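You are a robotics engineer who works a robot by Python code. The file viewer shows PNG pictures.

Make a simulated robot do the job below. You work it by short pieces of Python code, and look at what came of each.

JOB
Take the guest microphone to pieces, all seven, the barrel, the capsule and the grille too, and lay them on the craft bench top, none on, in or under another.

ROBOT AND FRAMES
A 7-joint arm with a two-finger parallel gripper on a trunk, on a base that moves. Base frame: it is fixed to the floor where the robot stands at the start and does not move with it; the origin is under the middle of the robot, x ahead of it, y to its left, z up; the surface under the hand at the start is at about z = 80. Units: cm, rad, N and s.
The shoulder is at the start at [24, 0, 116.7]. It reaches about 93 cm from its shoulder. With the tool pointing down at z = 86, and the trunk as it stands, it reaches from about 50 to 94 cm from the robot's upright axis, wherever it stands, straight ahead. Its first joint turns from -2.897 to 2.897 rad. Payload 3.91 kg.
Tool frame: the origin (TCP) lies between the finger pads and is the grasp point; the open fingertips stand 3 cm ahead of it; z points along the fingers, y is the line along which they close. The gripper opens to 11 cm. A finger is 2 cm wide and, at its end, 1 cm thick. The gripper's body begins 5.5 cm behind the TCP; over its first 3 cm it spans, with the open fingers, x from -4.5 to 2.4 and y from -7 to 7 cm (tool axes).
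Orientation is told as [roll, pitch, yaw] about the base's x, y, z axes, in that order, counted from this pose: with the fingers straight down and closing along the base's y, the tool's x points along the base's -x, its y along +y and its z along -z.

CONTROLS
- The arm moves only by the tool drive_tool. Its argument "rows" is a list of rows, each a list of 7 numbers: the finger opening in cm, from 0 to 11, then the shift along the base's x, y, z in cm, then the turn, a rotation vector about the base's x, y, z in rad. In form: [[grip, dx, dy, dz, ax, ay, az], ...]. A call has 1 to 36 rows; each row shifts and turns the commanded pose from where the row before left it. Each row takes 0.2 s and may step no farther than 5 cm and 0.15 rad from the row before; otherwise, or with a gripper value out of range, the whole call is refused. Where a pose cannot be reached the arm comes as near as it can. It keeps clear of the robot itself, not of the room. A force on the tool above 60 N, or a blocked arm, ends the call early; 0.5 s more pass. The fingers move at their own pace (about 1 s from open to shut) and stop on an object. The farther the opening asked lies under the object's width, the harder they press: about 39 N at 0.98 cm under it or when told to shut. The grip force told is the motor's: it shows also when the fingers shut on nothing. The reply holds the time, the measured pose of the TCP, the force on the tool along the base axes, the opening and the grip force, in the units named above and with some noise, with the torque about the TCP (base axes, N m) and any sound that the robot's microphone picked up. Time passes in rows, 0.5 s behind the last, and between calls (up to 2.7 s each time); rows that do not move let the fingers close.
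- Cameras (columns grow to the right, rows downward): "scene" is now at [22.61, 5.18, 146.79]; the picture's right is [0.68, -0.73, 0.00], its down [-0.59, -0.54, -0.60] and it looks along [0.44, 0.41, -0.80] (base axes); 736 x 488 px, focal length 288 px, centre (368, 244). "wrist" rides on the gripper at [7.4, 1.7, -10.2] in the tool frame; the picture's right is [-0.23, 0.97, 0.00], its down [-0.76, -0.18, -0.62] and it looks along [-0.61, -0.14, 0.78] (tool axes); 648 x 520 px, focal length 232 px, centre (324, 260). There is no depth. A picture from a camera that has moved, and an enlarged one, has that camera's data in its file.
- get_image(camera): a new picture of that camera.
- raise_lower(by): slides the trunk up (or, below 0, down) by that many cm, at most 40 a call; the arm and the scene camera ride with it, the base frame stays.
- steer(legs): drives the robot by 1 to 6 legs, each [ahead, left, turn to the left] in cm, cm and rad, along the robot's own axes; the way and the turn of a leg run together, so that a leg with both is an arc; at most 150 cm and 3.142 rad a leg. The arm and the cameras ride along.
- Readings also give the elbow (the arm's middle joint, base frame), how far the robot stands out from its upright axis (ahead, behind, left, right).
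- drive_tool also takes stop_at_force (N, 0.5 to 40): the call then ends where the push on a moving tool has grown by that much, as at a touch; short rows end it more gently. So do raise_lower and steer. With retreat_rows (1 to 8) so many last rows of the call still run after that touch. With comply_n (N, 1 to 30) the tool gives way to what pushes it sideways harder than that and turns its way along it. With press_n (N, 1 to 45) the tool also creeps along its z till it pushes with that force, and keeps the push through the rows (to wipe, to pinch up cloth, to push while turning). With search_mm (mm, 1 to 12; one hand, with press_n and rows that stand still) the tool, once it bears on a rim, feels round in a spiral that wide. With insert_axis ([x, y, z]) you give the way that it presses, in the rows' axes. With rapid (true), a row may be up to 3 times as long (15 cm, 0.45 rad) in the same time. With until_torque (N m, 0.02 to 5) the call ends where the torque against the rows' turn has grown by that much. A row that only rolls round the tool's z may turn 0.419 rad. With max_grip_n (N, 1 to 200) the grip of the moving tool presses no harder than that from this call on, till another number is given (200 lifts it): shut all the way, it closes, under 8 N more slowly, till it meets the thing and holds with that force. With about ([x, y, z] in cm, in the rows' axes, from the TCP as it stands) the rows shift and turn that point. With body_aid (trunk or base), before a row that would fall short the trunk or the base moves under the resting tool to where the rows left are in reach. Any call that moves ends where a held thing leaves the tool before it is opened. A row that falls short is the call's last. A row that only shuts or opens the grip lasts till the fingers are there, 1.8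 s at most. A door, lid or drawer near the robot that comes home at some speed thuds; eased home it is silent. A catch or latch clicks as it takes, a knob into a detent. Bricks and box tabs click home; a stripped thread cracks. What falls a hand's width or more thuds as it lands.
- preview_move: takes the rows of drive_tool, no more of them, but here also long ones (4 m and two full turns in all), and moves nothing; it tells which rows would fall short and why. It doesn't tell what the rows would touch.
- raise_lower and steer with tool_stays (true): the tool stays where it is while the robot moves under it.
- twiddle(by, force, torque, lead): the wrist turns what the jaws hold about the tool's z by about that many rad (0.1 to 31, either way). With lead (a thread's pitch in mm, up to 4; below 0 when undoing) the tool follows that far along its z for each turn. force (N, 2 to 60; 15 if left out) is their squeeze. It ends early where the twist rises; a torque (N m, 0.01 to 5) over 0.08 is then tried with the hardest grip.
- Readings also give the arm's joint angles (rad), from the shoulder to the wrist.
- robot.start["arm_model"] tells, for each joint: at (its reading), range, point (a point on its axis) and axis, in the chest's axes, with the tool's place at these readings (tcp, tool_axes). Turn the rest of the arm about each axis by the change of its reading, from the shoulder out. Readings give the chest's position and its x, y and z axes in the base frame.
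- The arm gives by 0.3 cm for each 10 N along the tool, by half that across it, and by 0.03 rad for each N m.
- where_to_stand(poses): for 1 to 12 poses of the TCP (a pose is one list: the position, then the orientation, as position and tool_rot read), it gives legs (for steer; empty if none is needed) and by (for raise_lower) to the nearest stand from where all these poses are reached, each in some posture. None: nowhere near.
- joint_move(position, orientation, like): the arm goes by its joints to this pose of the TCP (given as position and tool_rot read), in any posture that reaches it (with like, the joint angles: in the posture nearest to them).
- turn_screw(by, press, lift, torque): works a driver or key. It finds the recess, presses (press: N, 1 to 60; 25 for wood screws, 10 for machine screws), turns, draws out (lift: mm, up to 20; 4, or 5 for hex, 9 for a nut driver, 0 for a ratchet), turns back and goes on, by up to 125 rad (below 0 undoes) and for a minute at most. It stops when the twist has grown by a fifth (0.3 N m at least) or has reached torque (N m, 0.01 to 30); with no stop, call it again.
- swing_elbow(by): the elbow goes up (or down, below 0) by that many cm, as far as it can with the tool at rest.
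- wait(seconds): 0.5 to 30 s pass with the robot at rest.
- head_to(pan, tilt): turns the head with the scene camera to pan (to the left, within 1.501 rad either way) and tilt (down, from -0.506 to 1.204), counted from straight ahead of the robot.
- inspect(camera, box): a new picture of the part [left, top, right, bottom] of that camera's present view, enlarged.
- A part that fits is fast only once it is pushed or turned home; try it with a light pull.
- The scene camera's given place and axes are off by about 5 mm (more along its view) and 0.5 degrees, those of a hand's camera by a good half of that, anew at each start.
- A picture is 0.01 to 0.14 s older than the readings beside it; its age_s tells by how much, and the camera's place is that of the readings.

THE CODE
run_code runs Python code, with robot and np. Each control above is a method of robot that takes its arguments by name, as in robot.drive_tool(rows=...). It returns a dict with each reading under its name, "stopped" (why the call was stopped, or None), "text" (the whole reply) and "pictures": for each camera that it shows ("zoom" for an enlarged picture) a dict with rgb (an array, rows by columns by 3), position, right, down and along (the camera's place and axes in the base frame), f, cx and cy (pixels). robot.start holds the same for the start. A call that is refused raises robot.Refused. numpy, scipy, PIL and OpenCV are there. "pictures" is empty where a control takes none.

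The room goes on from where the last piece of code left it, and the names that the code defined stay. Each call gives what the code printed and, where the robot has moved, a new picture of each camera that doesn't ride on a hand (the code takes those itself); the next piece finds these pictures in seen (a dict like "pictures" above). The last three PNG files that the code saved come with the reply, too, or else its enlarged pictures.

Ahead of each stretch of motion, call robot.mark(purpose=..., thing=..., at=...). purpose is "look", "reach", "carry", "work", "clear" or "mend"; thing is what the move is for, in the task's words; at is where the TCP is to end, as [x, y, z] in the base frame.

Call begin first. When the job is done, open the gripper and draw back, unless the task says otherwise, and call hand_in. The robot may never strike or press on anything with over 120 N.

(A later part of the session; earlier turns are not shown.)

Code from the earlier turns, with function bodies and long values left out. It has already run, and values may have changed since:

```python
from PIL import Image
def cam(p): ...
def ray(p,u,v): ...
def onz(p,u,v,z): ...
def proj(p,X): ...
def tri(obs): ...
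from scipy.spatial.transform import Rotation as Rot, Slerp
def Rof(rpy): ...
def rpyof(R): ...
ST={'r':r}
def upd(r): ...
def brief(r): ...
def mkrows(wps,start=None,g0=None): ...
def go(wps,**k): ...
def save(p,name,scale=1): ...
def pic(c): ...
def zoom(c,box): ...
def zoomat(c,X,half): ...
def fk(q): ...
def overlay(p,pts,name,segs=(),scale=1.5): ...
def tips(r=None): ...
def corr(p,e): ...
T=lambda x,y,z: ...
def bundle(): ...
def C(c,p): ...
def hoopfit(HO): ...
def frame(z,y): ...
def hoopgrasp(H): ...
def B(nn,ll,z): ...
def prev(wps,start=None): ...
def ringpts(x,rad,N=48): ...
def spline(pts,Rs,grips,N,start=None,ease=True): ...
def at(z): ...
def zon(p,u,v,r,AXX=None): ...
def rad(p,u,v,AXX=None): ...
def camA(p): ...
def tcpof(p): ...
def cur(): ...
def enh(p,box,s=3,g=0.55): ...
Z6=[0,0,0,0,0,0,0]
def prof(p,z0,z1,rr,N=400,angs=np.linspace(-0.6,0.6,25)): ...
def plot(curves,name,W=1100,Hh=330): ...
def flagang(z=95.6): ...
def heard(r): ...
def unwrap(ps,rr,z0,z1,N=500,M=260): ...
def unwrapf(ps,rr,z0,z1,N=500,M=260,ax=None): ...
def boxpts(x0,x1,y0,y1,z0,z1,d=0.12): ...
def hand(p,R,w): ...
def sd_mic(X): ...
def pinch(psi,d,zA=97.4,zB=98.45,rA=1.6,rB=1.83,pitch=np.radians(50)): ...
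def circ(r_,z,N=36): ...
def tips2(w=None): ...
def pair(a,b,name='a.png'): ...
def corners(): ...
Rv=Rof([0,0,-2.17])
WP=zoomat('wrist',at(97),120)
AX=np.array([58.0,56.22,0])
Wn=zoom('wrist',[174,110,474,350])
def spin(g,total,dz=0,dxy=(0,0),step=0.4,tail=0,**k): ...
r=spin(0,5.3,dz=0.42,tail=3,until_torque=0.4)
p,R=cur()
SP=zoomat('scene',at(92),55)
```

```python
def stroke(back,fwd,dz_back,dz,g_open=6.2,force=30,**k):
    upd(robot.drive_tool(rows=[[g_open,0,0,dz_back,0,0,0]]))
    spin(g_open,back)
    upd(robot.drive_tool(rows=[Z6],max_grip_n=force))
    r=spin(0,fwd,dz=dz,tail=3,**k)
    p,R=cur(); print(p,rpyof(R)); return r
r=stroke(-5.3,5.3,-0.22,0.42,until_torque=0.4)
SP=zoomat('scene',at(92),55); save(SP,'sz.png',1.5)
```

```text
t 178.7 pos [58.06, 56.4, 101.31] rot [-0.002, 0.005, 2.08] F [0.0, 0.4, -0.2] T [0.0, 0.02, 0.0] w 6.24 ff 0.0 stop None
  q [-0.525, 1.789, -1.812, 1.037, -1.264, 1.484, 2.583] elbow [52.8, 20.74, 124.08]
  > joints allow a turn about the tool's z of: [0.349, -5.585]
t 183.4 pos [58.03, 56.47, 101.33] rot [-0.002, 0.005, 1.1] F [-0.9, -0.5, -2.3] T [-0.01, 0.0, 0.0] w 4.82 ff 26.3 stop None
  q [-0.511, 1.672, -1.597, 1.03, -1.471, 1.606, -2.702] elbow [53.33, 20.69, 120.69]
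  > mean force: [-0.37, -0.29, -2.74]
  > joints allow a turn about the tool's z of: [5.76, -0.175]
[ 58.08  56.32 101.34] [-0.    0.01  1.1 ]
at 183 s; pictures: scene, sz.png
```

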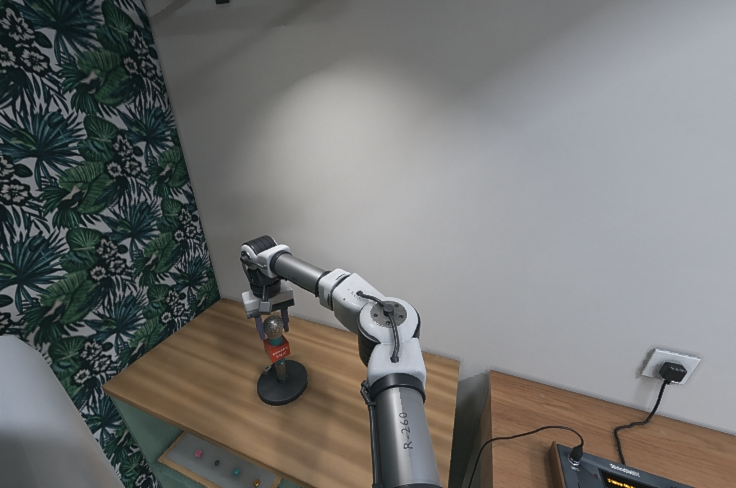

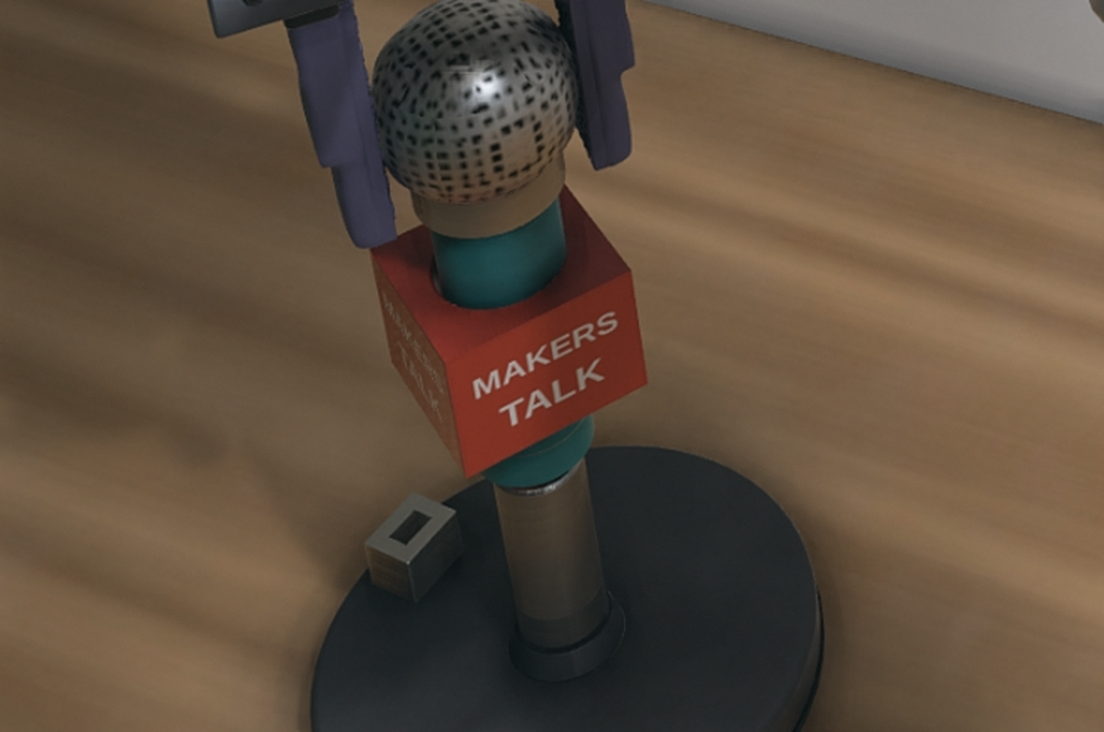

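```python
P_off,R_off=cur()
robot.mark(purpose="carry", thing="barrel", at=(P_off+[0,0,3]).round(1).tolist())
r=go([(P_off+[0,0,0.6],None,0,0.2),(P_off+[0,0,3],None,0,0.5)],stop_at_force=5)
p,R=cur(); print(p,rpyof(R))
SP=zoomat('scene',at(92),55); save(SP,'sz.png',1.5)
```

```text
t 184.5 pos [57.99, 56.46, 101.34] rot [-0.004, 0.005, 1.1] F [1.3, 0.6, -3.3] T [0.01, -0.02, -0.01] w 4.8 ff 26.0 stop stopped in row 3: the force on the tool changed by as much as was asked; the commanded pose now lies on the row's line, as far along as the tool got
  q [-0.51, 1.672, -1.597, 1.033, -1.471, 1.606, -2.697] elbow [53.33, 20.69, 120.69]
  > joints allow a turn about the tool's z of: [5.76, -0.175]
  > stopped in row 3: the force on the tool changed by as much as was asked; the commanded pose now lies on the row's line, as far along as the tool got
[ 58.03  56.3  101.4 ] [-0.    0.01  1.1 ]
at 184 s; pictures: scene, sz.png
```

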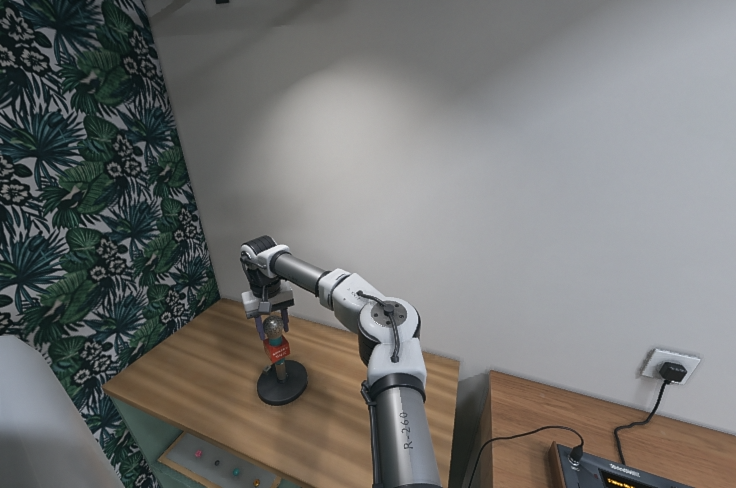

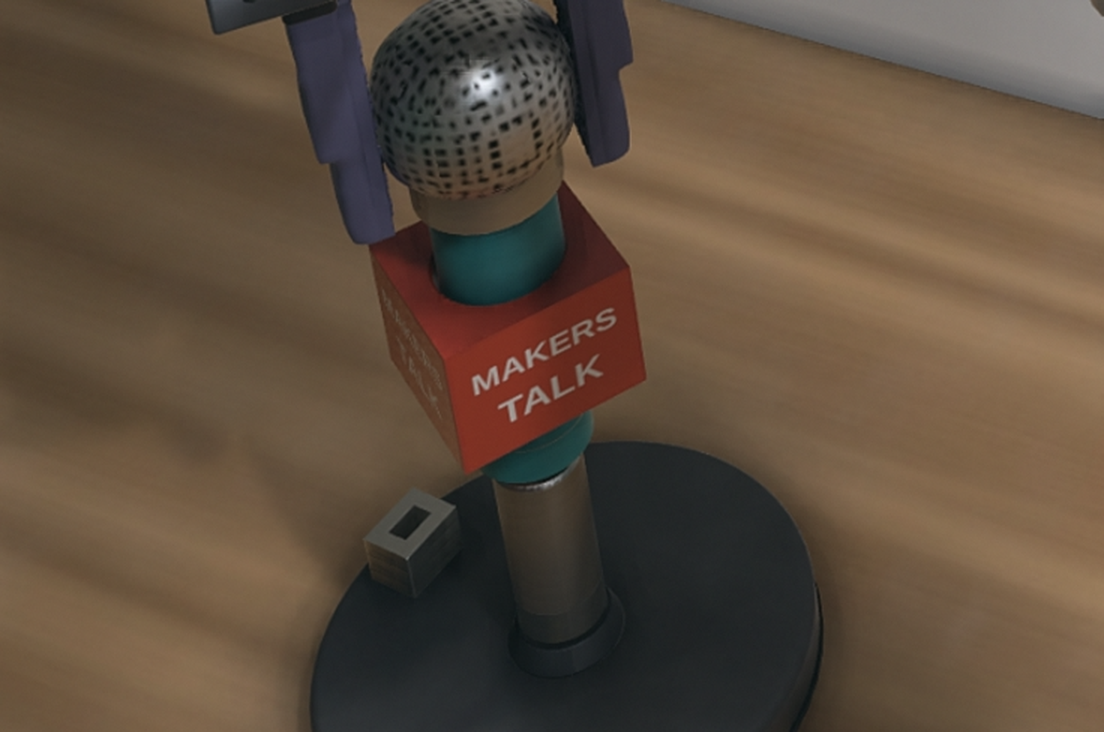

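```python
robot.mark(purpose="work", thing="barrel", at=at(101.8).round(1).tolist())
r=stroke(-5.3,5.3,-0.2,0.55,until_torque=0.4)
SP=zoomat('scene',at(92),55); save(SP,'sz.png',1.5)
```

```text
t 188.5 pos [58.09, 56.36, 101.44] rot [0.001, 0.004, 2.076] F [0.2, 0.4, 0.2] T [0.04, 0.03, 0.01] w 6.18 ff 0.1 stop None
  q [-0.525, 1.789, -1.805, 1.033, -1.265, 1.491, 2.585] elbow [52.72, 20.67, 123.62]
  > joints allow a turn about the tool's z of: [0.349, -5.585]
t 193.1 pos [58.17, 56.25, 101.93] rot [-0.003, 0.005, 1.098] F [0.4, 0.8, -2.6] T [0.01, -0.02, 0.02] w 4.8 ff 26.2 stop None
  q [-0.511, 1.677, -1.59, 1.03, -1.47, 1.613, -2.698] elbow [53.35, 20.67, 120.53]
  > mean force: [-0.11, -0.17, -2.75]
  > joints allow a turn about the tool's z of: [5.76, -0.175]
[ 57.98  56.43 101.98] [-0.   0.   1.1]
at 193 s; pictures: scene, sz.png
```

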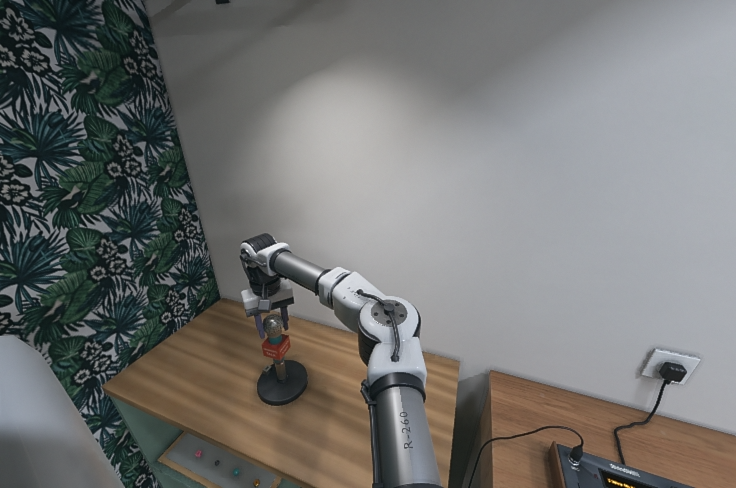

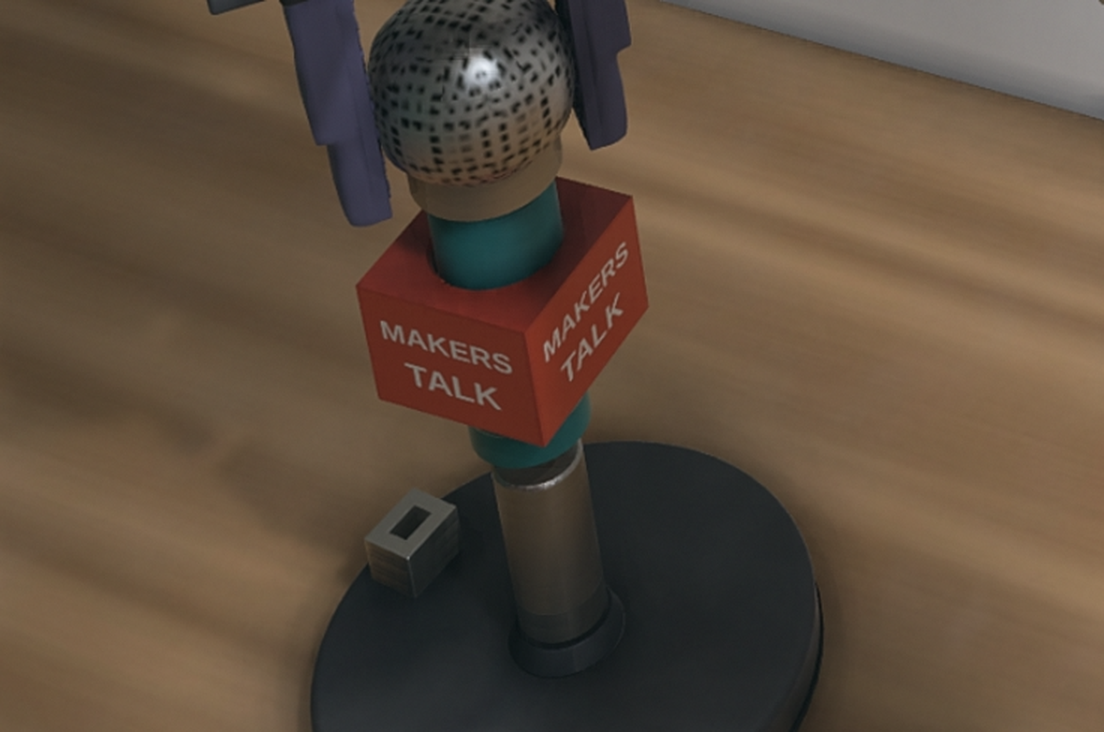

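```python
P_off,R_off=cur(); print(P_off,rpyof(R_off))
W_in0=zoom('wrist',[194,130,454,340])
Q=B(68,24,0); print(Q)
robot.mark(purpose="carry", thing="barrel", at=(Q+[0,0,92]).round(1).tolist())
Rq=Rof([0,0,-0.9])
r=go([(P_off+[0,0,3.2],None,0,0.7)])
SPost=zoomat('scene',at(90),42); Image.fromarray(enh(SPost,(100,0,640,488),1.7,0.7)).save('b.png')
p,R=cur()
rows,Ps,RR=spline([p+[0.6,-6,0.3],Q+[-0.3,3,101],Q+[0,0,93.5]],[(0.9,Rq)],[(0,0),(1,0)],19)
r=upd(robot.drive_tool(rows=rows)); brief(r)
p,R=cur()
r=go([(Q+[0,0,91.0],Rq,0,0.25)],stop_at_force=6)
p,R=cur(); print(p,rpyof(R))
W_in1=zoom('wrist',[194,130,454,340])
def pair2(a,b,name='a.png'): Image.fromarray(np.hstack([a['rgb'][:,100:550],b['rgb'][:,100:550]])).resize((1350,780)).save(name)
pair2(W_in0,W_in1)
```

```text
[ 57.98  56.43 101.98] [-0.   0.   1.1]
[59.96 40.05  0.  ]
t 194.6 pos [58.11, 56.44, 105.24] rot [-0.003, 0.005, 1.098] F [0.0, -0.3, -2.3] T [-0.03, -0.02, 0.0] w 4.8 ff 25.9 stop None
  q [-0.522, 1.721, -1.567, 1.004, -1.445, 1.658, -2.709] elbow [53.03, 20.68, 122.3]
  > joints allow a turn about the tool's z of: [5.76, -0.175]
max step 1.65 0.147 knots [0.   0.26 0.65 1.  ]
t 198.8 pos [60.03, 40.06, 93.44] rot [-0.001, 0.001, -0.898] F [-0.3, 0.1, -3.0] T [0.0, 0.08, -0.01] w 4.8 ff 26.5 stop None
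  q [-0.023, 1.663, -1.735, 1.655, -1.492, 1.401, -0.578] elbow [59.69, 4.41, 119.63]
  > joints allow a turn about the tool's z of: [3.84, -2.443]
t 200.8 pos [59.99, 40.1, 92.27] rot [-0.001, -0.001, -0.898] F [-0.5, -0.5, -2.0] T [0.01, -0.02, 0.01] w 4.8 ff 26.2 stop stopped in row 7: the force on the tool changed by as much as was asked; the commanded pose now lies on the row's line, as far along as the tool got
  q [-0.03, 1.649, -1.749, 1.648, -1.506, 1.388, -0.576] elbow [60.04, 4.98, 118.98]
  > joints allow a turn about the tool's z of: [3.84, -2.269]
  > stopped in row 7: the force on the tool changed by as much as was asked; the commanded pose now lies on the row's line, as far along as the tool got
[60.02 40.13 92.34] [ 0.  -0.  -0.9]
at 201 s; pictures: scene, b.png, a.png
```

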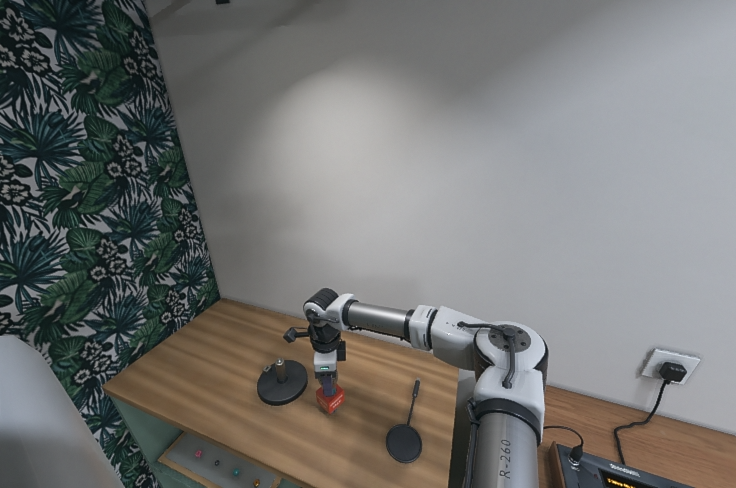

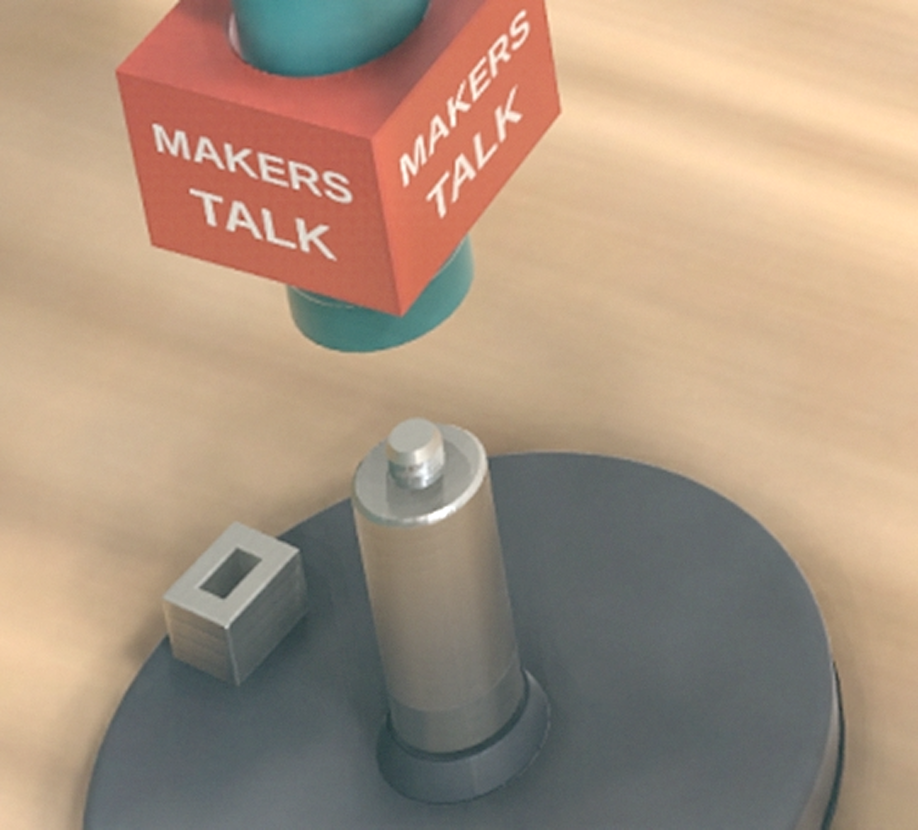

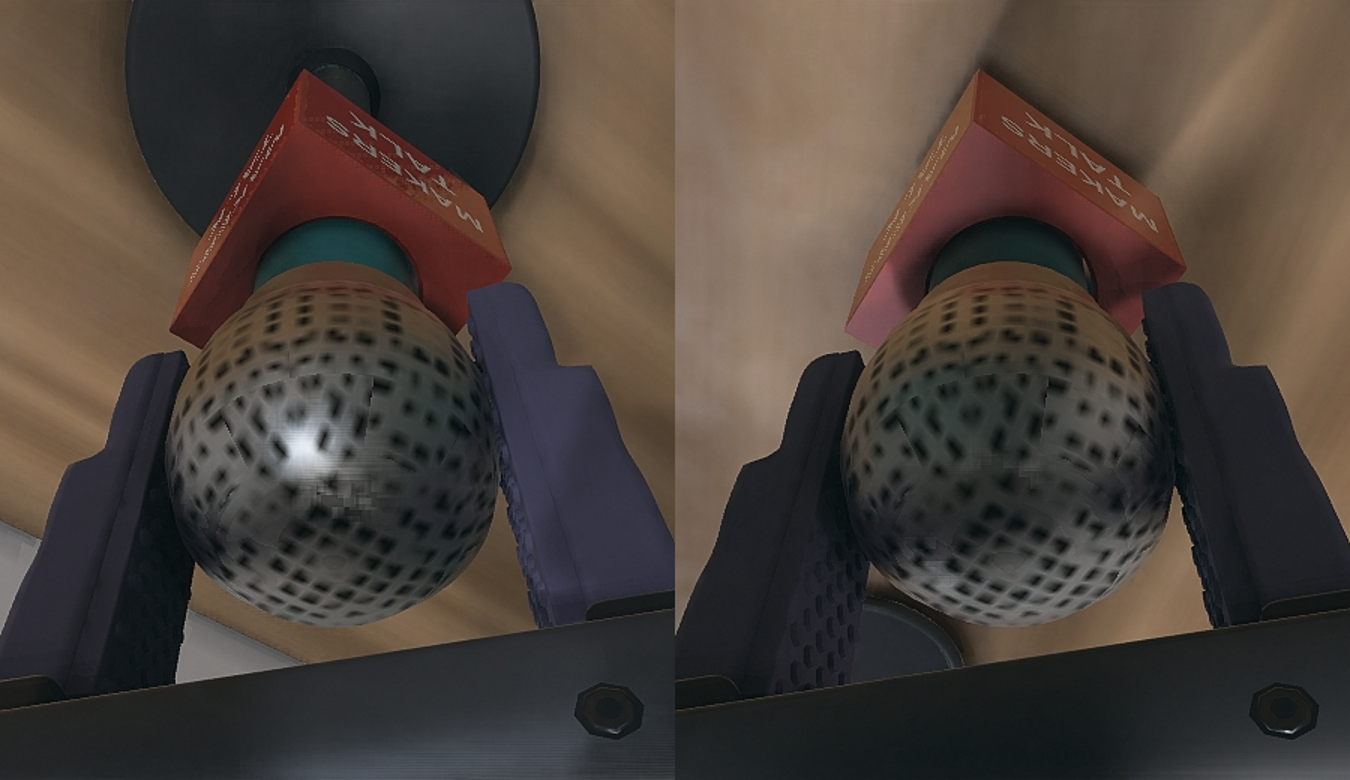

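```python
robot.mark(purpose="work", thing="grille", at=(Q+[0,0,92.2]).round(1).tolist())
r=upd(robot.drive_tool(rows=[[0,0,0,-0.25,0,0,0]]*6+[Z6]*2,max_grip_n=200)); brief(r)
Wa=zoom('wrist',[194,130,454,340])
r=upd(robot.drive_tool(rows=[[0,0,0,0,0,0,0.04]]*4+[Z6]*2)); brief(r)
Wb=zoom('wrist',[194,130,454,340]); pair2(Wa,Wb)
p,R=cur(); print(p,rpyof(R))
```

```text
t 202.5 pos [60.01, 40.08, 92.25] rot [0.0, 0.003, -0.898] F [-0.1, -3.6, 26.5] T [-0.16, 0.19, 0.0] w 4.76 ff 38.5 stop None
  q [-0.033, 1.644, -1.751, 1.641, -1.506, 1.386, -0.583] elbow [59.77, 4.66, 118.9]
  > mean force: [-0.05, -3.54, 26.18]
  > joints allow a turn about the tool's z of: [3.491, -2.269]
t 203.8 pos [60.17, 40.23, 92.32] rot [0.005, 0.007, -0.746] F [1.7, -0.5, 24.9] T [0.03, 0.18, -0.1] w 4.76 ff 38.3 stop None
  q [-0.031, 1.642, -1.747, 1.637, -1.508, 1.384, -0.74] elbow [60.05, 4.83, 118.82]
  > mean force: [1.1, -0.8, 25.43]
  > joints allow a turn about the tool's z of: [3.665, -2.269]
[60.17 40.13 92.38] [ 0.01  0.01 -0.75]
at 204 s; pictures: scene, a.png
```

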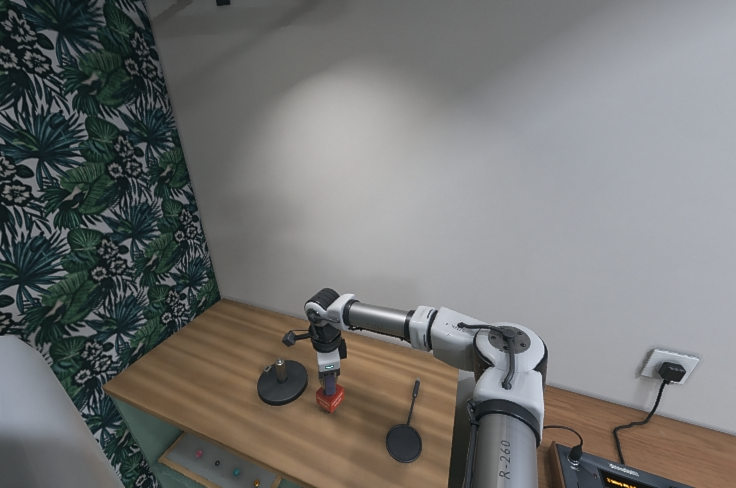

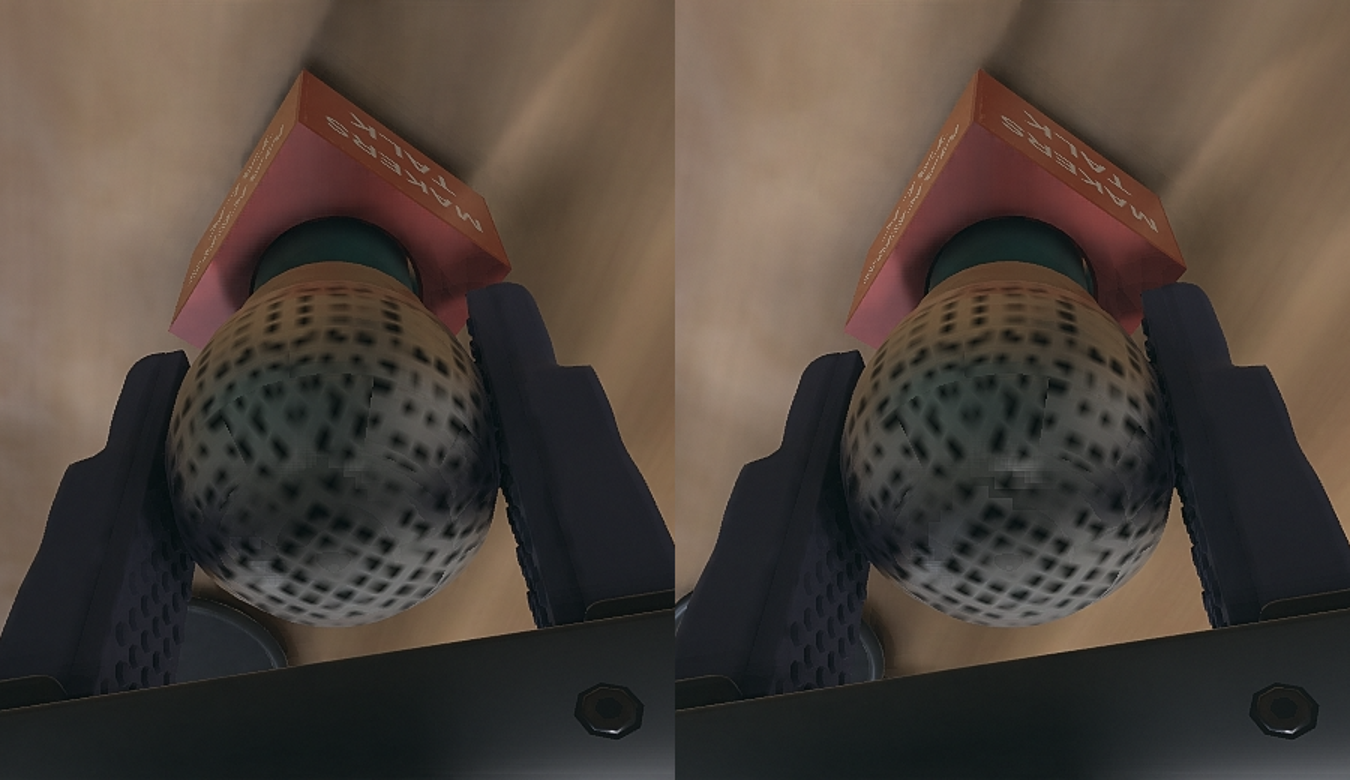

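```python
LF=0.123
def footM(r):
    F=np.array(r.get('mean force',r['contact_force']));T_=np.array(r['ft_torque'])
    return np.array([T_[0]-LF*F[1],T_[1]+LF*F[0]]),F,T_
def level(n=3,dz=0,gain=0.035):
    for i in range(n):
        M,F,T_=footM(ST['r'])
        d=gain*M
        r=upd(robot.drive_tool(rows=[[0,0,0,dz/2,d[0]/2,d[1]/2,0]]*2+[Z6]*3,about=[0,0,-12.3]))
        M,F,T_=footM(r); print('M',M,'F',F,'T',T_,'off cm',(100*M/max(F[2]+2.7,1)).round(2),r['tool_rot'],r['position'],r['stopped'])
level(3,dz=-0.35)
Wb=zoom('wrist',[194,130,454,340]); pair2(Wa,Wb)
```

```text
M [0.04 0.32] F [ 1.66 -1.08 31.36] T [-0.09  0.12  0.  ] off cm [0.13 0.95] [0.004, 0.008, -0.744] [60.21, 40.22, 92.32] None
M [ 0.15 -0.15] F [-1.56 -1.93 36.54] T [-0.09  0.04 -0.02] off cm [ 0.38 -0.39] [0.001, 0.022, -0.74] [60.23, 40.17, 92.2] None
M [ 0.13 -0.04] F [-0.89 -1.23 40.56] T [-0.02  0.07  0.13] off cm [ 0.3  -0.09] [0.004, 0.025, -0.736] [60.22, 40.25, 92.04] None
at 207 s; pictures: scene, a.png
```

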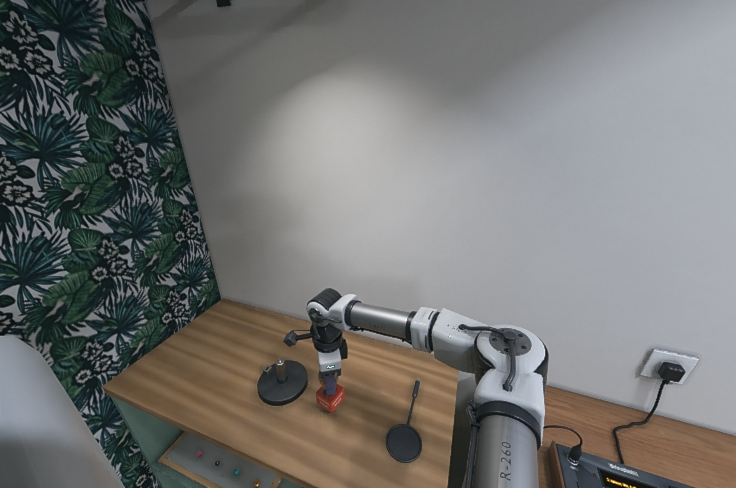

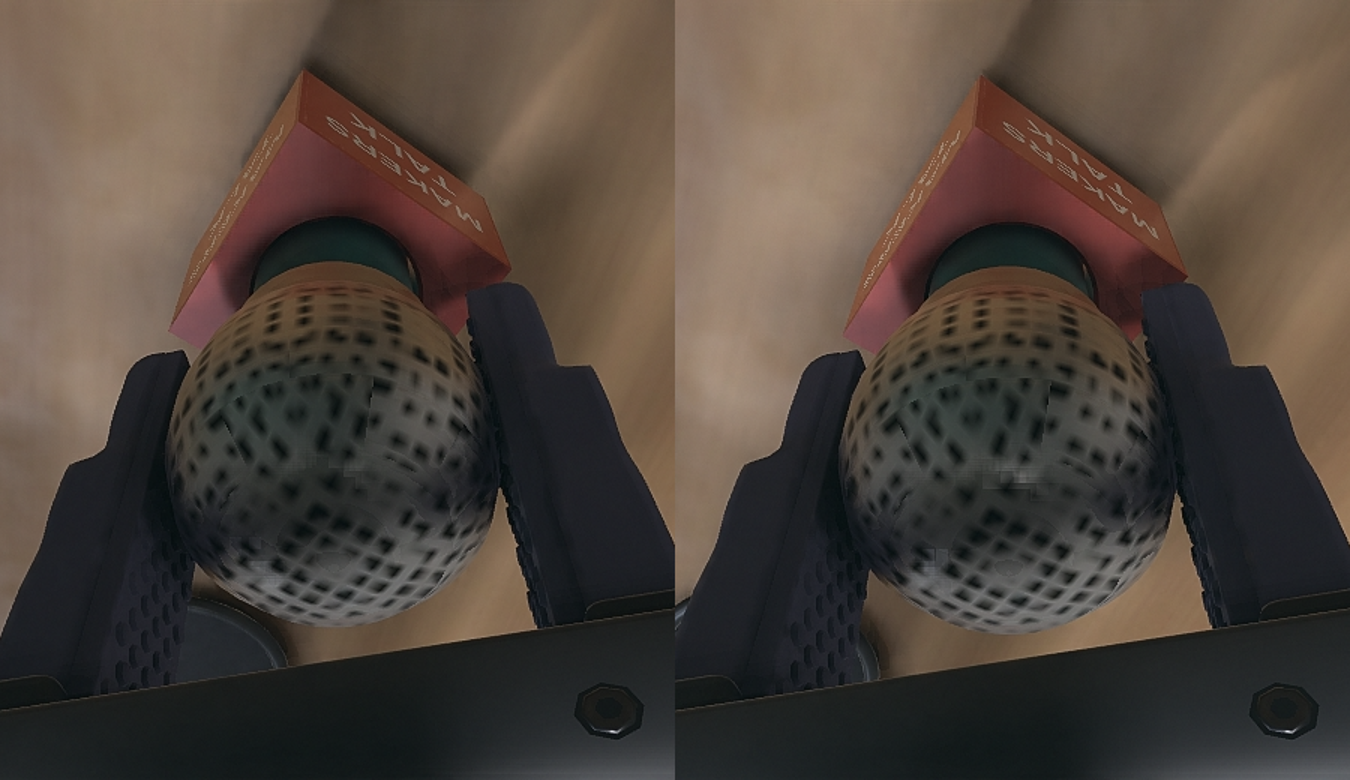

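```python
Wa=Wb
p,R=cur(); axz=-R[:,2]
for i in range(4):
    r=upd(robot.drive_tool(rows=[[0,0,0,0,0,0,0.03]]*2,about=[0,0,-12.1]))
    M,F,T_=footM(r); print('M',M,'F',F,'T',T_,r['tool_rot'],r['position'],r['gripper_width'],heard(r))
Wb=zoom('wrist',[194,130,454,340]); pair2(Wa,Wb)
```

```text
M [-0.13  0.18] F [ 0.4  1.  38.9] T [-0.01  0.13 -0.17] [0.011, 0.021, -0.687] [60.17, 40.14, 91.99] 4.77 []
M [-0.16  0.33] F [ 1.6  1.1 37.6] T [-0.02  0.13 -0.19] [0.012, 0.02, -0.629] [60.15, 40.14, 91.97] 4.77 []
M [-0.23 -0.14] F [-1.4  1.  37.8] T [-0.11  0.03 -0.19] [0.013, 0.023, -0.569] [60.17, 40.11, 91.96] 4.77 []
M [-0.02 -0.12] F [-1.4  0.2 38.7] T [ 0.    0.05 -0.28] [0.004, 0.019, -0.511] [60.12, 40.16, 91.94] 4.77 []
at 210 s; pictures: scene, a.png
```

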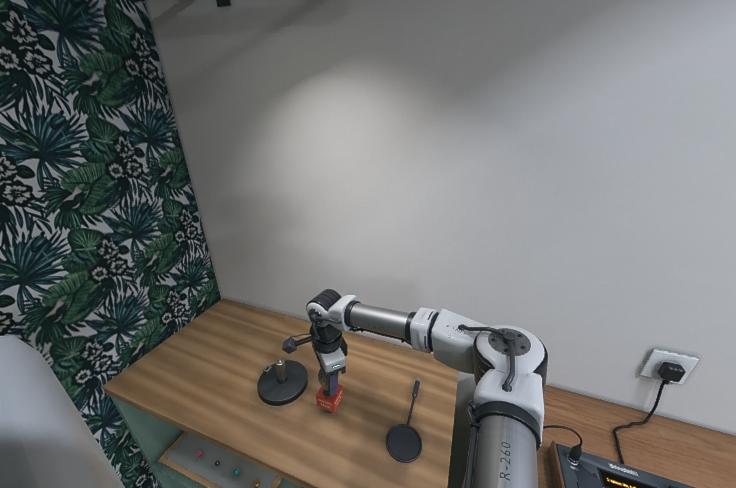

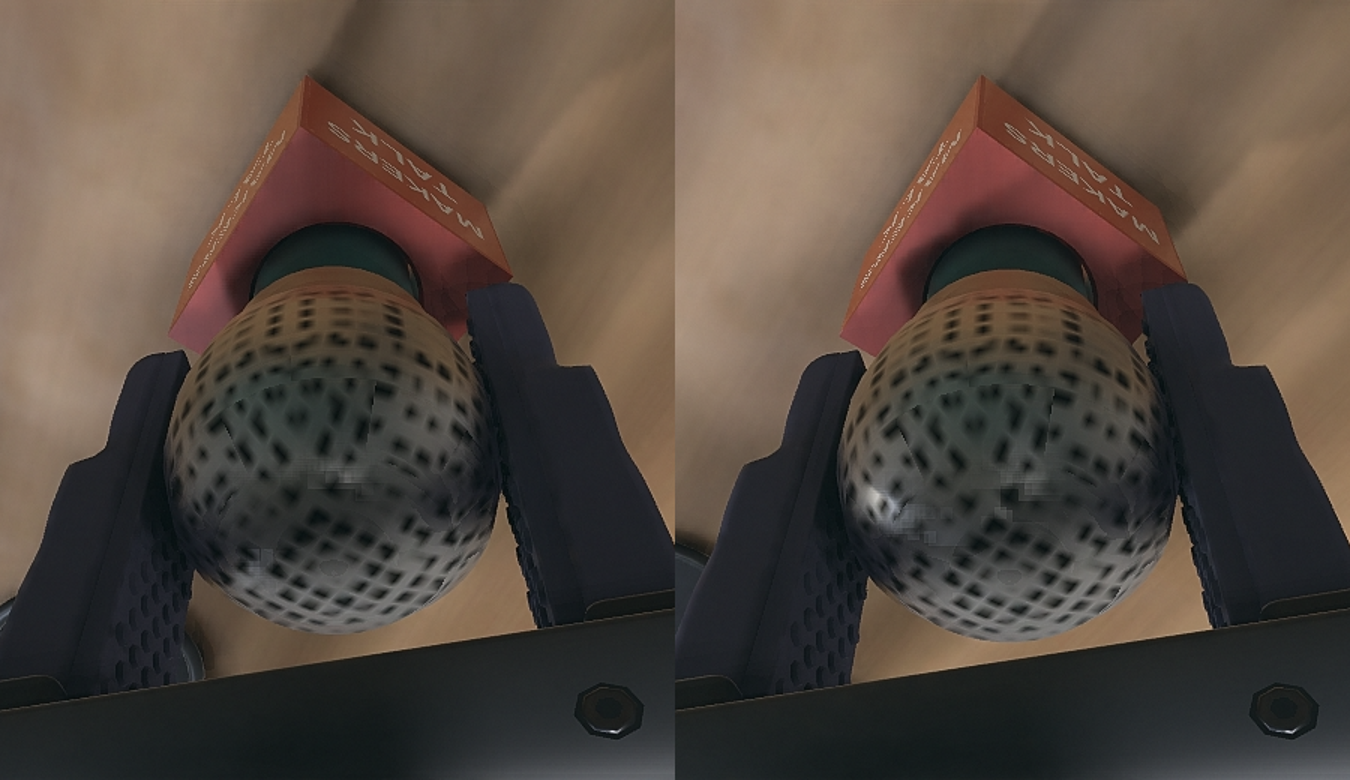

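```python
r=upd(robot.drive_tool(rows=[[0,0,0,0.4,0,0,0]]*5+[Z6]*2)); brief(r)
p,R=cur(); print(p,rpyof(R))
SF=zoomat('scene',[60.1,40.1,86],42); Image.fromarray(enh(SF,(100,0,640,488),1.7,0.7)).save('a.png')
SS=zoomat('scene',at(85)+[0,2,0],42); Image.fromarray(enh(SS,(0,0,736,488),1.5,0.7)).save('b.png')
```

```text
t 211.9 pos [60.24, 40.16, 92.08] rot [-0.008, 0.02, -0.501] F [0.6, -1.4, 1.2] T [-0.04, -0.01, -0.02] w 4.76 ff 38.0 stop None
  q [-0.028, 1.635, -1.745, 1.632, -1.496, 1.389, -0.995] elbow [59.82, 4.22, 118.41]
  > mean force: [0.24, 0.04, -0.86]
  > joints allow a turn about the tool's z of: [4.014, -1.92]
[60.2  40.01 92.09] [-0.01  0.02 -0.5 ]
at 212 s; pictures: scene, a.png, b.png
```

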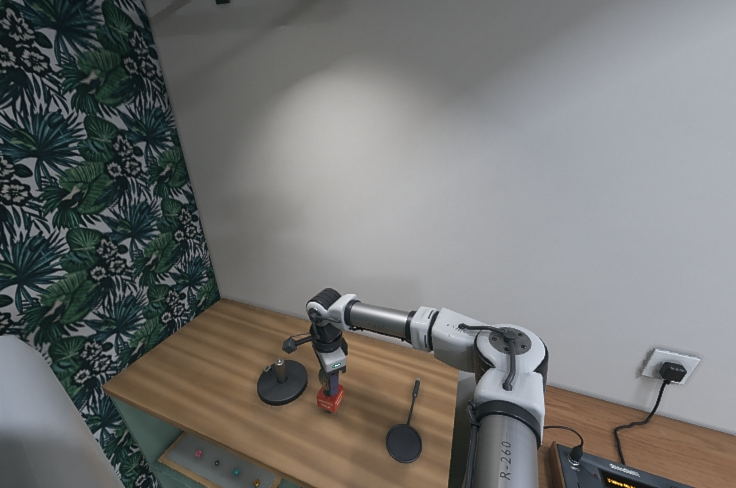

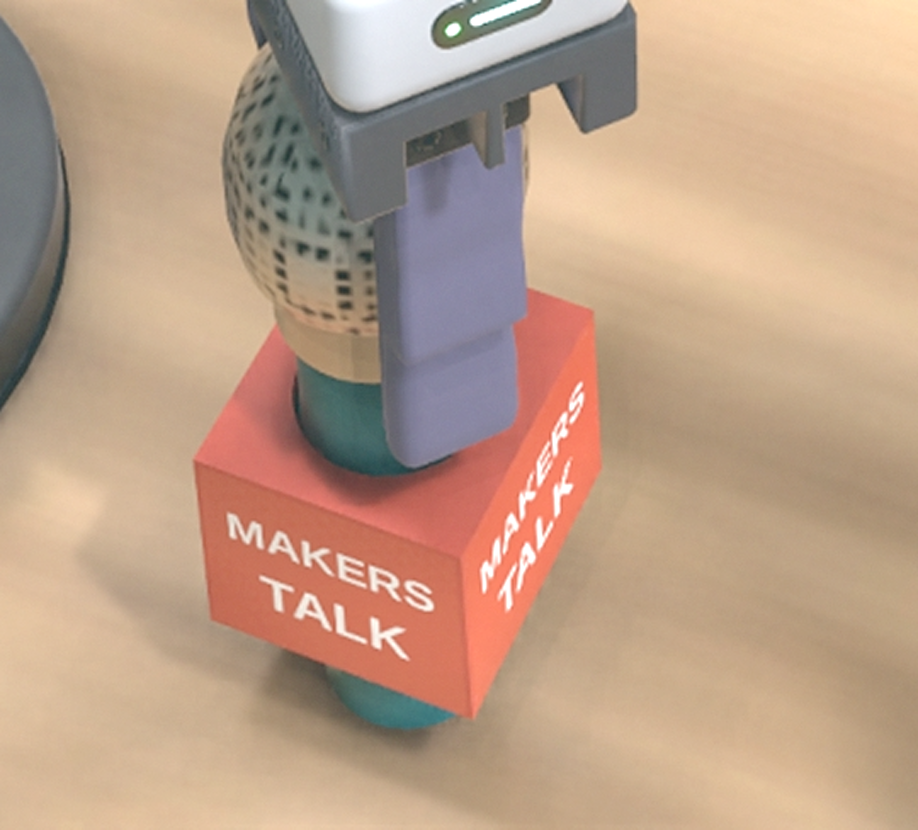

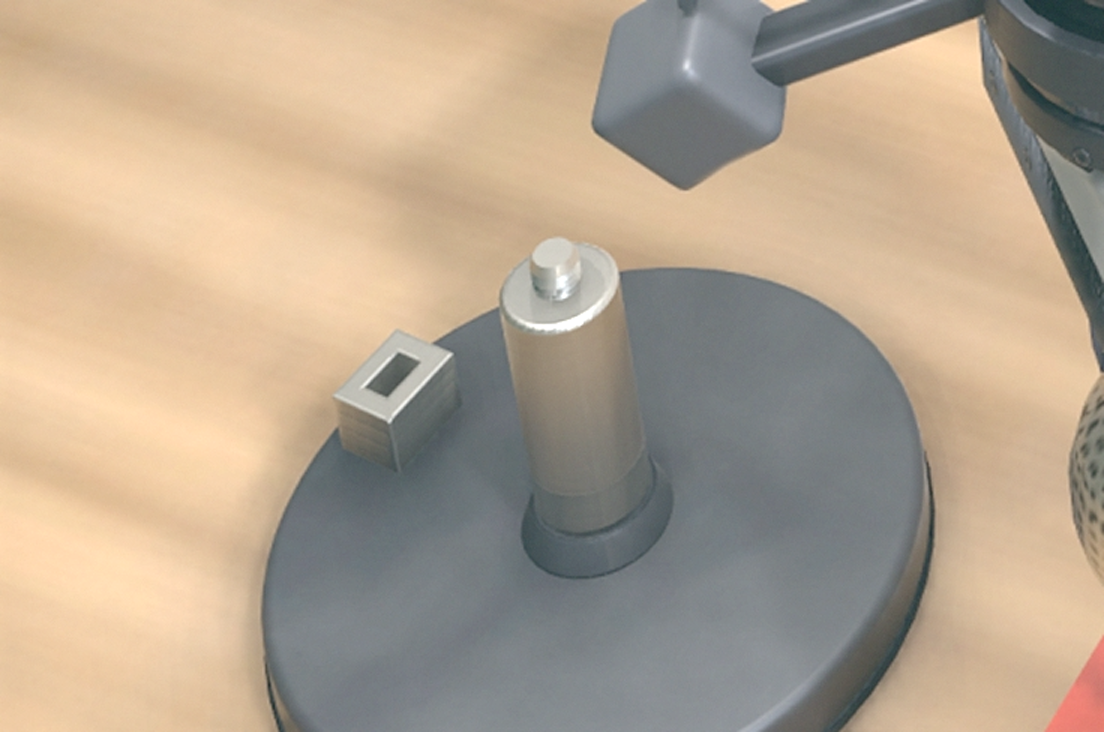

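```python
s=C('s',SS)
for nme,(u,v) in dict(studtop=(554,253),posttop=(560,288),bossc=(597,518),postL=(515,400),postR=(632,360),bossL=(521,540),bossR=(673,495),studL=(531,262),studR=(578,248)).items(): print(nme,rad(s,u/1.5,v/1.5))
def onaxis(p,u,v):
    o,d=ray(p,u,v); t=((AX[:2]-o[:2])@d[:2])/(d[:2]@d[:2]); return o+t*d
c0=onaxis(s,597/1.5,518/1.5); print(c0); zb=c0[2]
b1=onz(s,399/1.5,472/1.5,zb); b2=onz(s,461/1.5,403/1.5,zb); print(b1-c0,b2-c0,np.linalg.norm(b1-b2))
o,d=ray(s,390/1.5,420/1.5); t=((b1[:2]-o[:2])@d[:2])/(d[:2]@d[:2]); zt=(o+t*d)[2]; print('top',zt,zt-zb)
TS=np.array([onz(s,u/1.5,v/1.5,zt) for u,v in [(333,397),(397,330),(454,353),(390,420)]]); print(TS-c0)
e=TS[2]-TS[3]; print('edge dir',np.arctan2(e[1],e[0]),'inner mid',(TS[2]+TS[3])/2-c0,np.linalg.norm(((TS[2]+TS[3])/2-c0)[:2]))
wp=C('w',WP)
for z in (83.6,83.8,84.0):
    TW=np.array([onz(wp,u/1.5,v/1.5,z) for u,v in [(279,121),(312,54),(361,87),(328,153)]]); m=(TW[2]+TW[3])/2-AX; print(z,m,np.hypot(*m[:2]),np.arctan2(m[1],m[0]),np.linalg.norm(TW[2]-TW[3]))
```

```text
studtop (0.0, 89.91)
posttop (0.01, 88.93)
bossc (0.06, 82.22)
postL (1.23, 86.28)
postR (1.14, 86.4)
bossL (1.6, 82.32)
bossR (1.52, 82.23)
studL (0.46, 89.85)
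studR (0.46, 89.86)
[57.95 56.25 82.22]
[-1.64  4.38  0.  ] [0.28 4.74 0.  ] 1.95758003813081
top 83.77507971010364 1.5591641932638822
[[-1.93  5.85  1.56]
 [-0.01  6.19  1.56]
 [ 0.3   4.67  1.56]
 [-1.62  4.37  1.56]]
edge dir 0.15648198293038604 inner mid [-0.66  4.52  1.56] 4.56499652349243
83.6 [-0.77  4.45 83.6 ] 4.5115213270079595 1.742322141297767 1.9736962509829052
83.8 [-0.73  4.45 83.8 ] 4.510275002473821 1.732695875729474 1.960441471351076
84.0 [-0.68  4.46 84.  ] 4.509446830949109 1.7230651816208296 1.9471866917192482
at 212 s; pictures: none, as the robot has not moved
```

```python
p,R=cur()
a_tool=R.T@np.array([0,0,-1.]); LH=p[2]-80.0; print(a_tool,LH)
sf=C('s',SF)
overlay(sf,[np.array([p[0]+1.55*np.cos(q),p[1]+1.55*np.sin(q),80]) for q in np.linspace(0,6.28,40)]+[np.array([p[0]+1.85*np.cos(q),p[1]+1.85*np.sin(q),88.9]) for q in np.linspace(0,6.28,40)],'a.png',tips2())
def wedge(gam,s_,c=0.0,yaw=-0.7,az=1.73,E_r=4.52,E_z=83.8):
    n_s=np.array([np.cos(az),np.sin(az),0]); k=np.array([0,0,1.])
    a=-(np.sin(gam)*n_s+np.cos(gam)*k); m=np.cos(gam)*n_s-np.sin(gam)*k
    foot=AX+E_r*n_s+E_z*k-(1.55+c)*m+s_*a
    Rt=Rot.from_rotvec(np.cross(k,n_s)*gam).as_matrix()@Rof([0,0,yaw])
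    v=np.cross(a_tool,[0,0,1.]); Rt=Rt@Rot.from_rotvec(v).as_matrix()
    return foot-LH*a,Rt,a,foot
GAM=np.radians(20)
Pw,Rw,aw,fw=wedge(GAM,1.25); print(Pw,rpyof(Rw),Rw@a_tool,aw,fw)
print(robot.where_to_stand(poses=[[*Pw.tolist(),*rpyof(Rw).tolist()],[*(Pw-6*aw).tolist(),*rpyof(Rw).tolist()]])['text'])
```

```text
[-0.02  0.01  1.  ] 12.088112429529815
[56.93 62.9  94.51] [-0.24 -0.24 -0.67] [ 0.05 -0.34 -0.94] [ 0.05 -0.34 -0.94] [57.58 58.82 83.16]
legs: [[7.5, 22.5, 0.0]]
by: 0.0
at 212 s; pictures: scene, a.png
```

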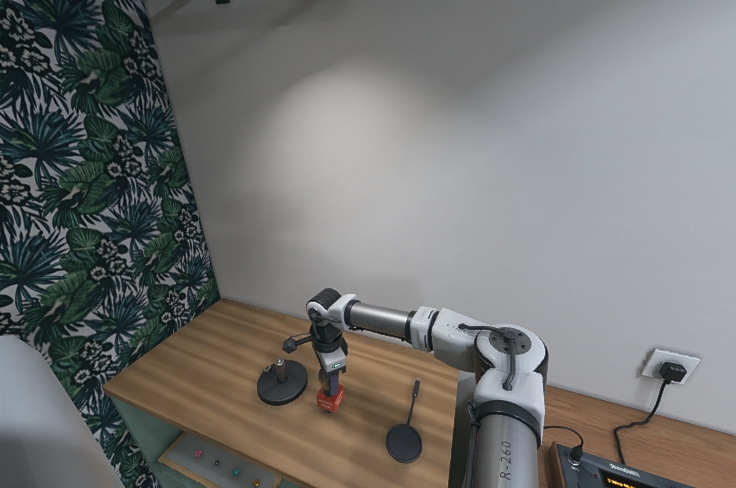

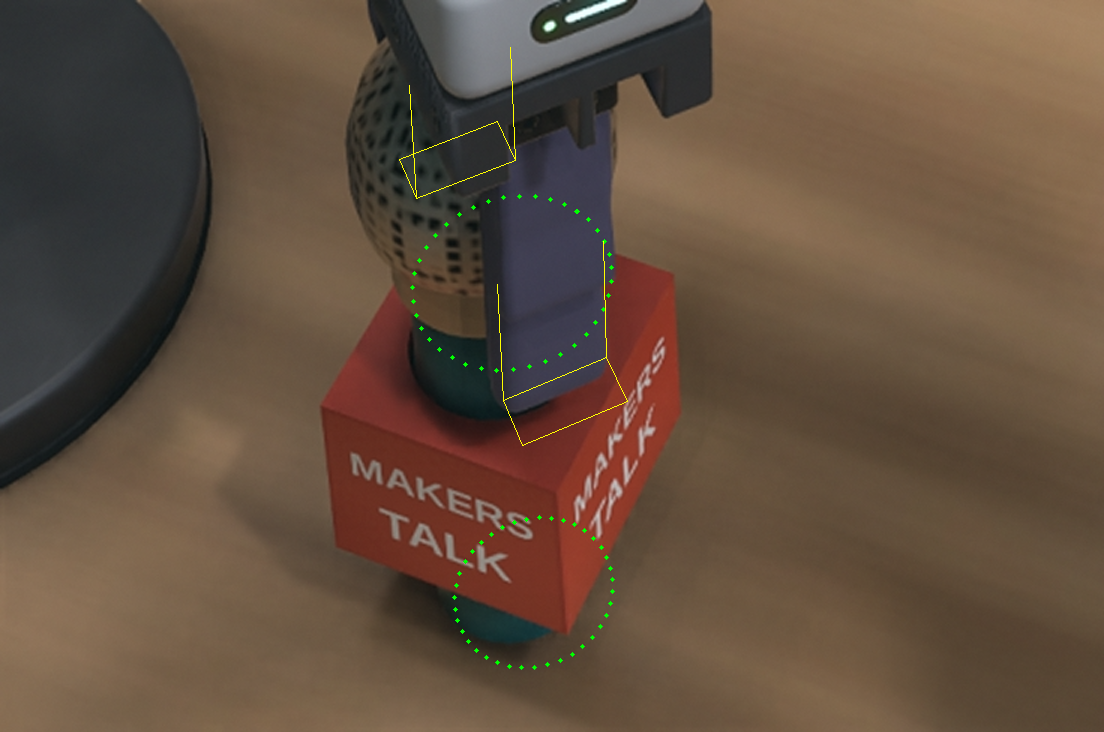

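```python
p,R=cur()
robot.mark(purpose="carry", thing="barrel", at=Pw.round(1).tolist())
r=go([(p+[-1,0,12],None,0,2.0)])
r=upd(robot.steer(legs=[[6,10,0]])); brief(r); print(r['robot x, y, heading'])
p,R=cur(); print(p,rpyof(R))
Pp_,Rp_,_,fp=wedge(GAM,-2.5,c=0.1)
rows,Ps,RR=spline([np.array([62.5,62,104]),Pp_-4.5*aw,Pp_],[(0.8,Rp_)],[(0,0),(1,0)],18)
for X,Rr in zip(Ps[::2],RR[::2]):
    f=X+LH*(Rr@a_tool); print(X,f,np.hypot(*(f-AX)[:2]).round(2))
print(robot.preview_move(rows=rows)['text'])
```

```text
t 213.7 pos [59.17, 40.11, 103.87] rot [-0.008, 0.02, -0.501] F [-0.7, 0.2, -2.5] T [0.0, 0.01, -0.01] w 4.76 ff 38.5 stop None
  q [-0.01, 1.787, -1.585, 1.648, -1.335, 1.536, -0.988] elbow [59.09, 3.95, 124.62]
  > joints allow a turn about the tool's z of: [4.014, -1.92]
t 221.9 pos [64.9, 50.51, 103.79] rot [-0.008, 0.02, -0.501] F [0.6, 0.5, -2.5] T [-0.02, -0.02, -0.02] w 4.76 ff 38.6 stop None
  q [-0.01, 1.787, -1.585, 1.648, -1.337, 1.536, -0.988] elbow [65.31, 13.96, 124.65]
[5.42, 9.82, -0.0]
[ 64.99  50.28 103.74] [-0.01  0.02 -0.5 ]
max step 2.08 0.035 knots [0.   0.51 0.81 1.  ]
[ 64.99  50.28 103.74] [64.98 50.26 91.65] 9.18
[ 64.92  52.47 103.84] [65.01 52.07 91.76] 8.15
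[ 64.63  55.17 103.93] [64.84 54.26 91.87] 7.11
[ 64.03  58.06 103.98] [64.36 56.53 92.  ] 6.37
[ 63.1   60.75 104.  ] [63.56 58.53 92.13] 6.02
[ 61.49  63.01 103.91] [62.04 60.09 92.19] 5.59
[ 57.97  64.96 103.2 ] [58.59 61.35 91.68] 5.17
[ 56.49  65.59 102.14] [57.15 61.51 90.78] 5.35
[ 56.55  65.03 100.14] [57.2  60.95 88.78] 4.79
[56.74 64.08 98.07] [57.39 60.   86.71] 3.82
every row is in reach
at 222 s; pictures: scene
```

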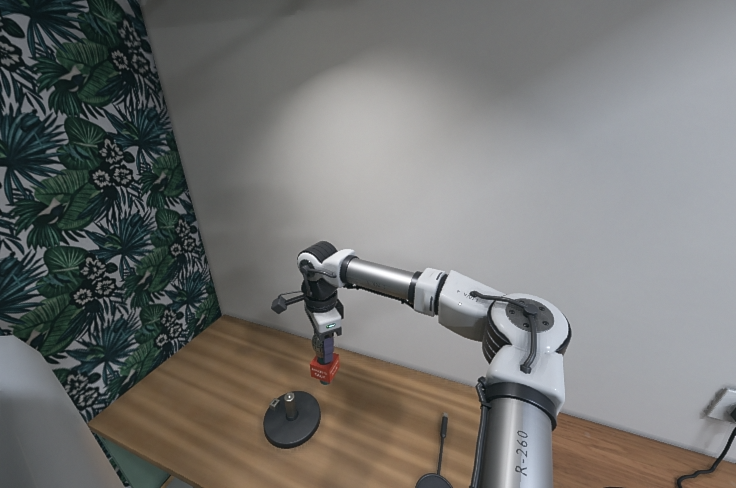

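```python
SS2=zoomat('scene',at(85)+[0,2,0],42)
overlay(C('s',SS2),circ(1.18,88.9)+circ(1.56,82.22)+list(TS),'b.png')
r=upd(robot.drive_tool(rows=rows)); brief(r)
p,R=cur(); print(p-Pp_)
def footcirc(off=0,rr=1.55):
    p,R=cur(); a=R@a_tool; e1=np.cross(a,[1,0,0]); e1/=np.linalg.norm(e1); e2=np.cross(a,e1)
    return [p+(LH-off)*a+rr*(np.cos(q)*e1+np.sin(q)*e2) for q in np.linspace(0,6.28,30)]
SP=zoomat('scene',at(86)+[0,3,0],42); overlay(C('s',SP),circ(1.18,88.9)+list(TS)+footcirc(),'sz.png')
WQ=zoomat('wrist',fp,70); overlay(C('w',WQ),circ(1.18,88.9)+circ(1.56,82.22)+list(TS)+footcirc(),'wz.png')
```

```text
t 226.5 pos [56.83, 64.07, 98.49] rot [-0.237, -0.238, -0.676] F [-0.4, -0.4, -2.2] T [0.05, 0.02, -0.01] w 4.76 ff 38.2 stop None
  q [-0.658, 1.71, -1.792, 1.033, -1.34, 1.789, -0.777] elbow [56.2, 34.79, 121.19]
  > joints allow a turn about the tool's z of: [3.84, -2.094]
[0.25 0.03 0.39]
at 227 s; pictures: scene, b.png, sz.png, wz.png
```

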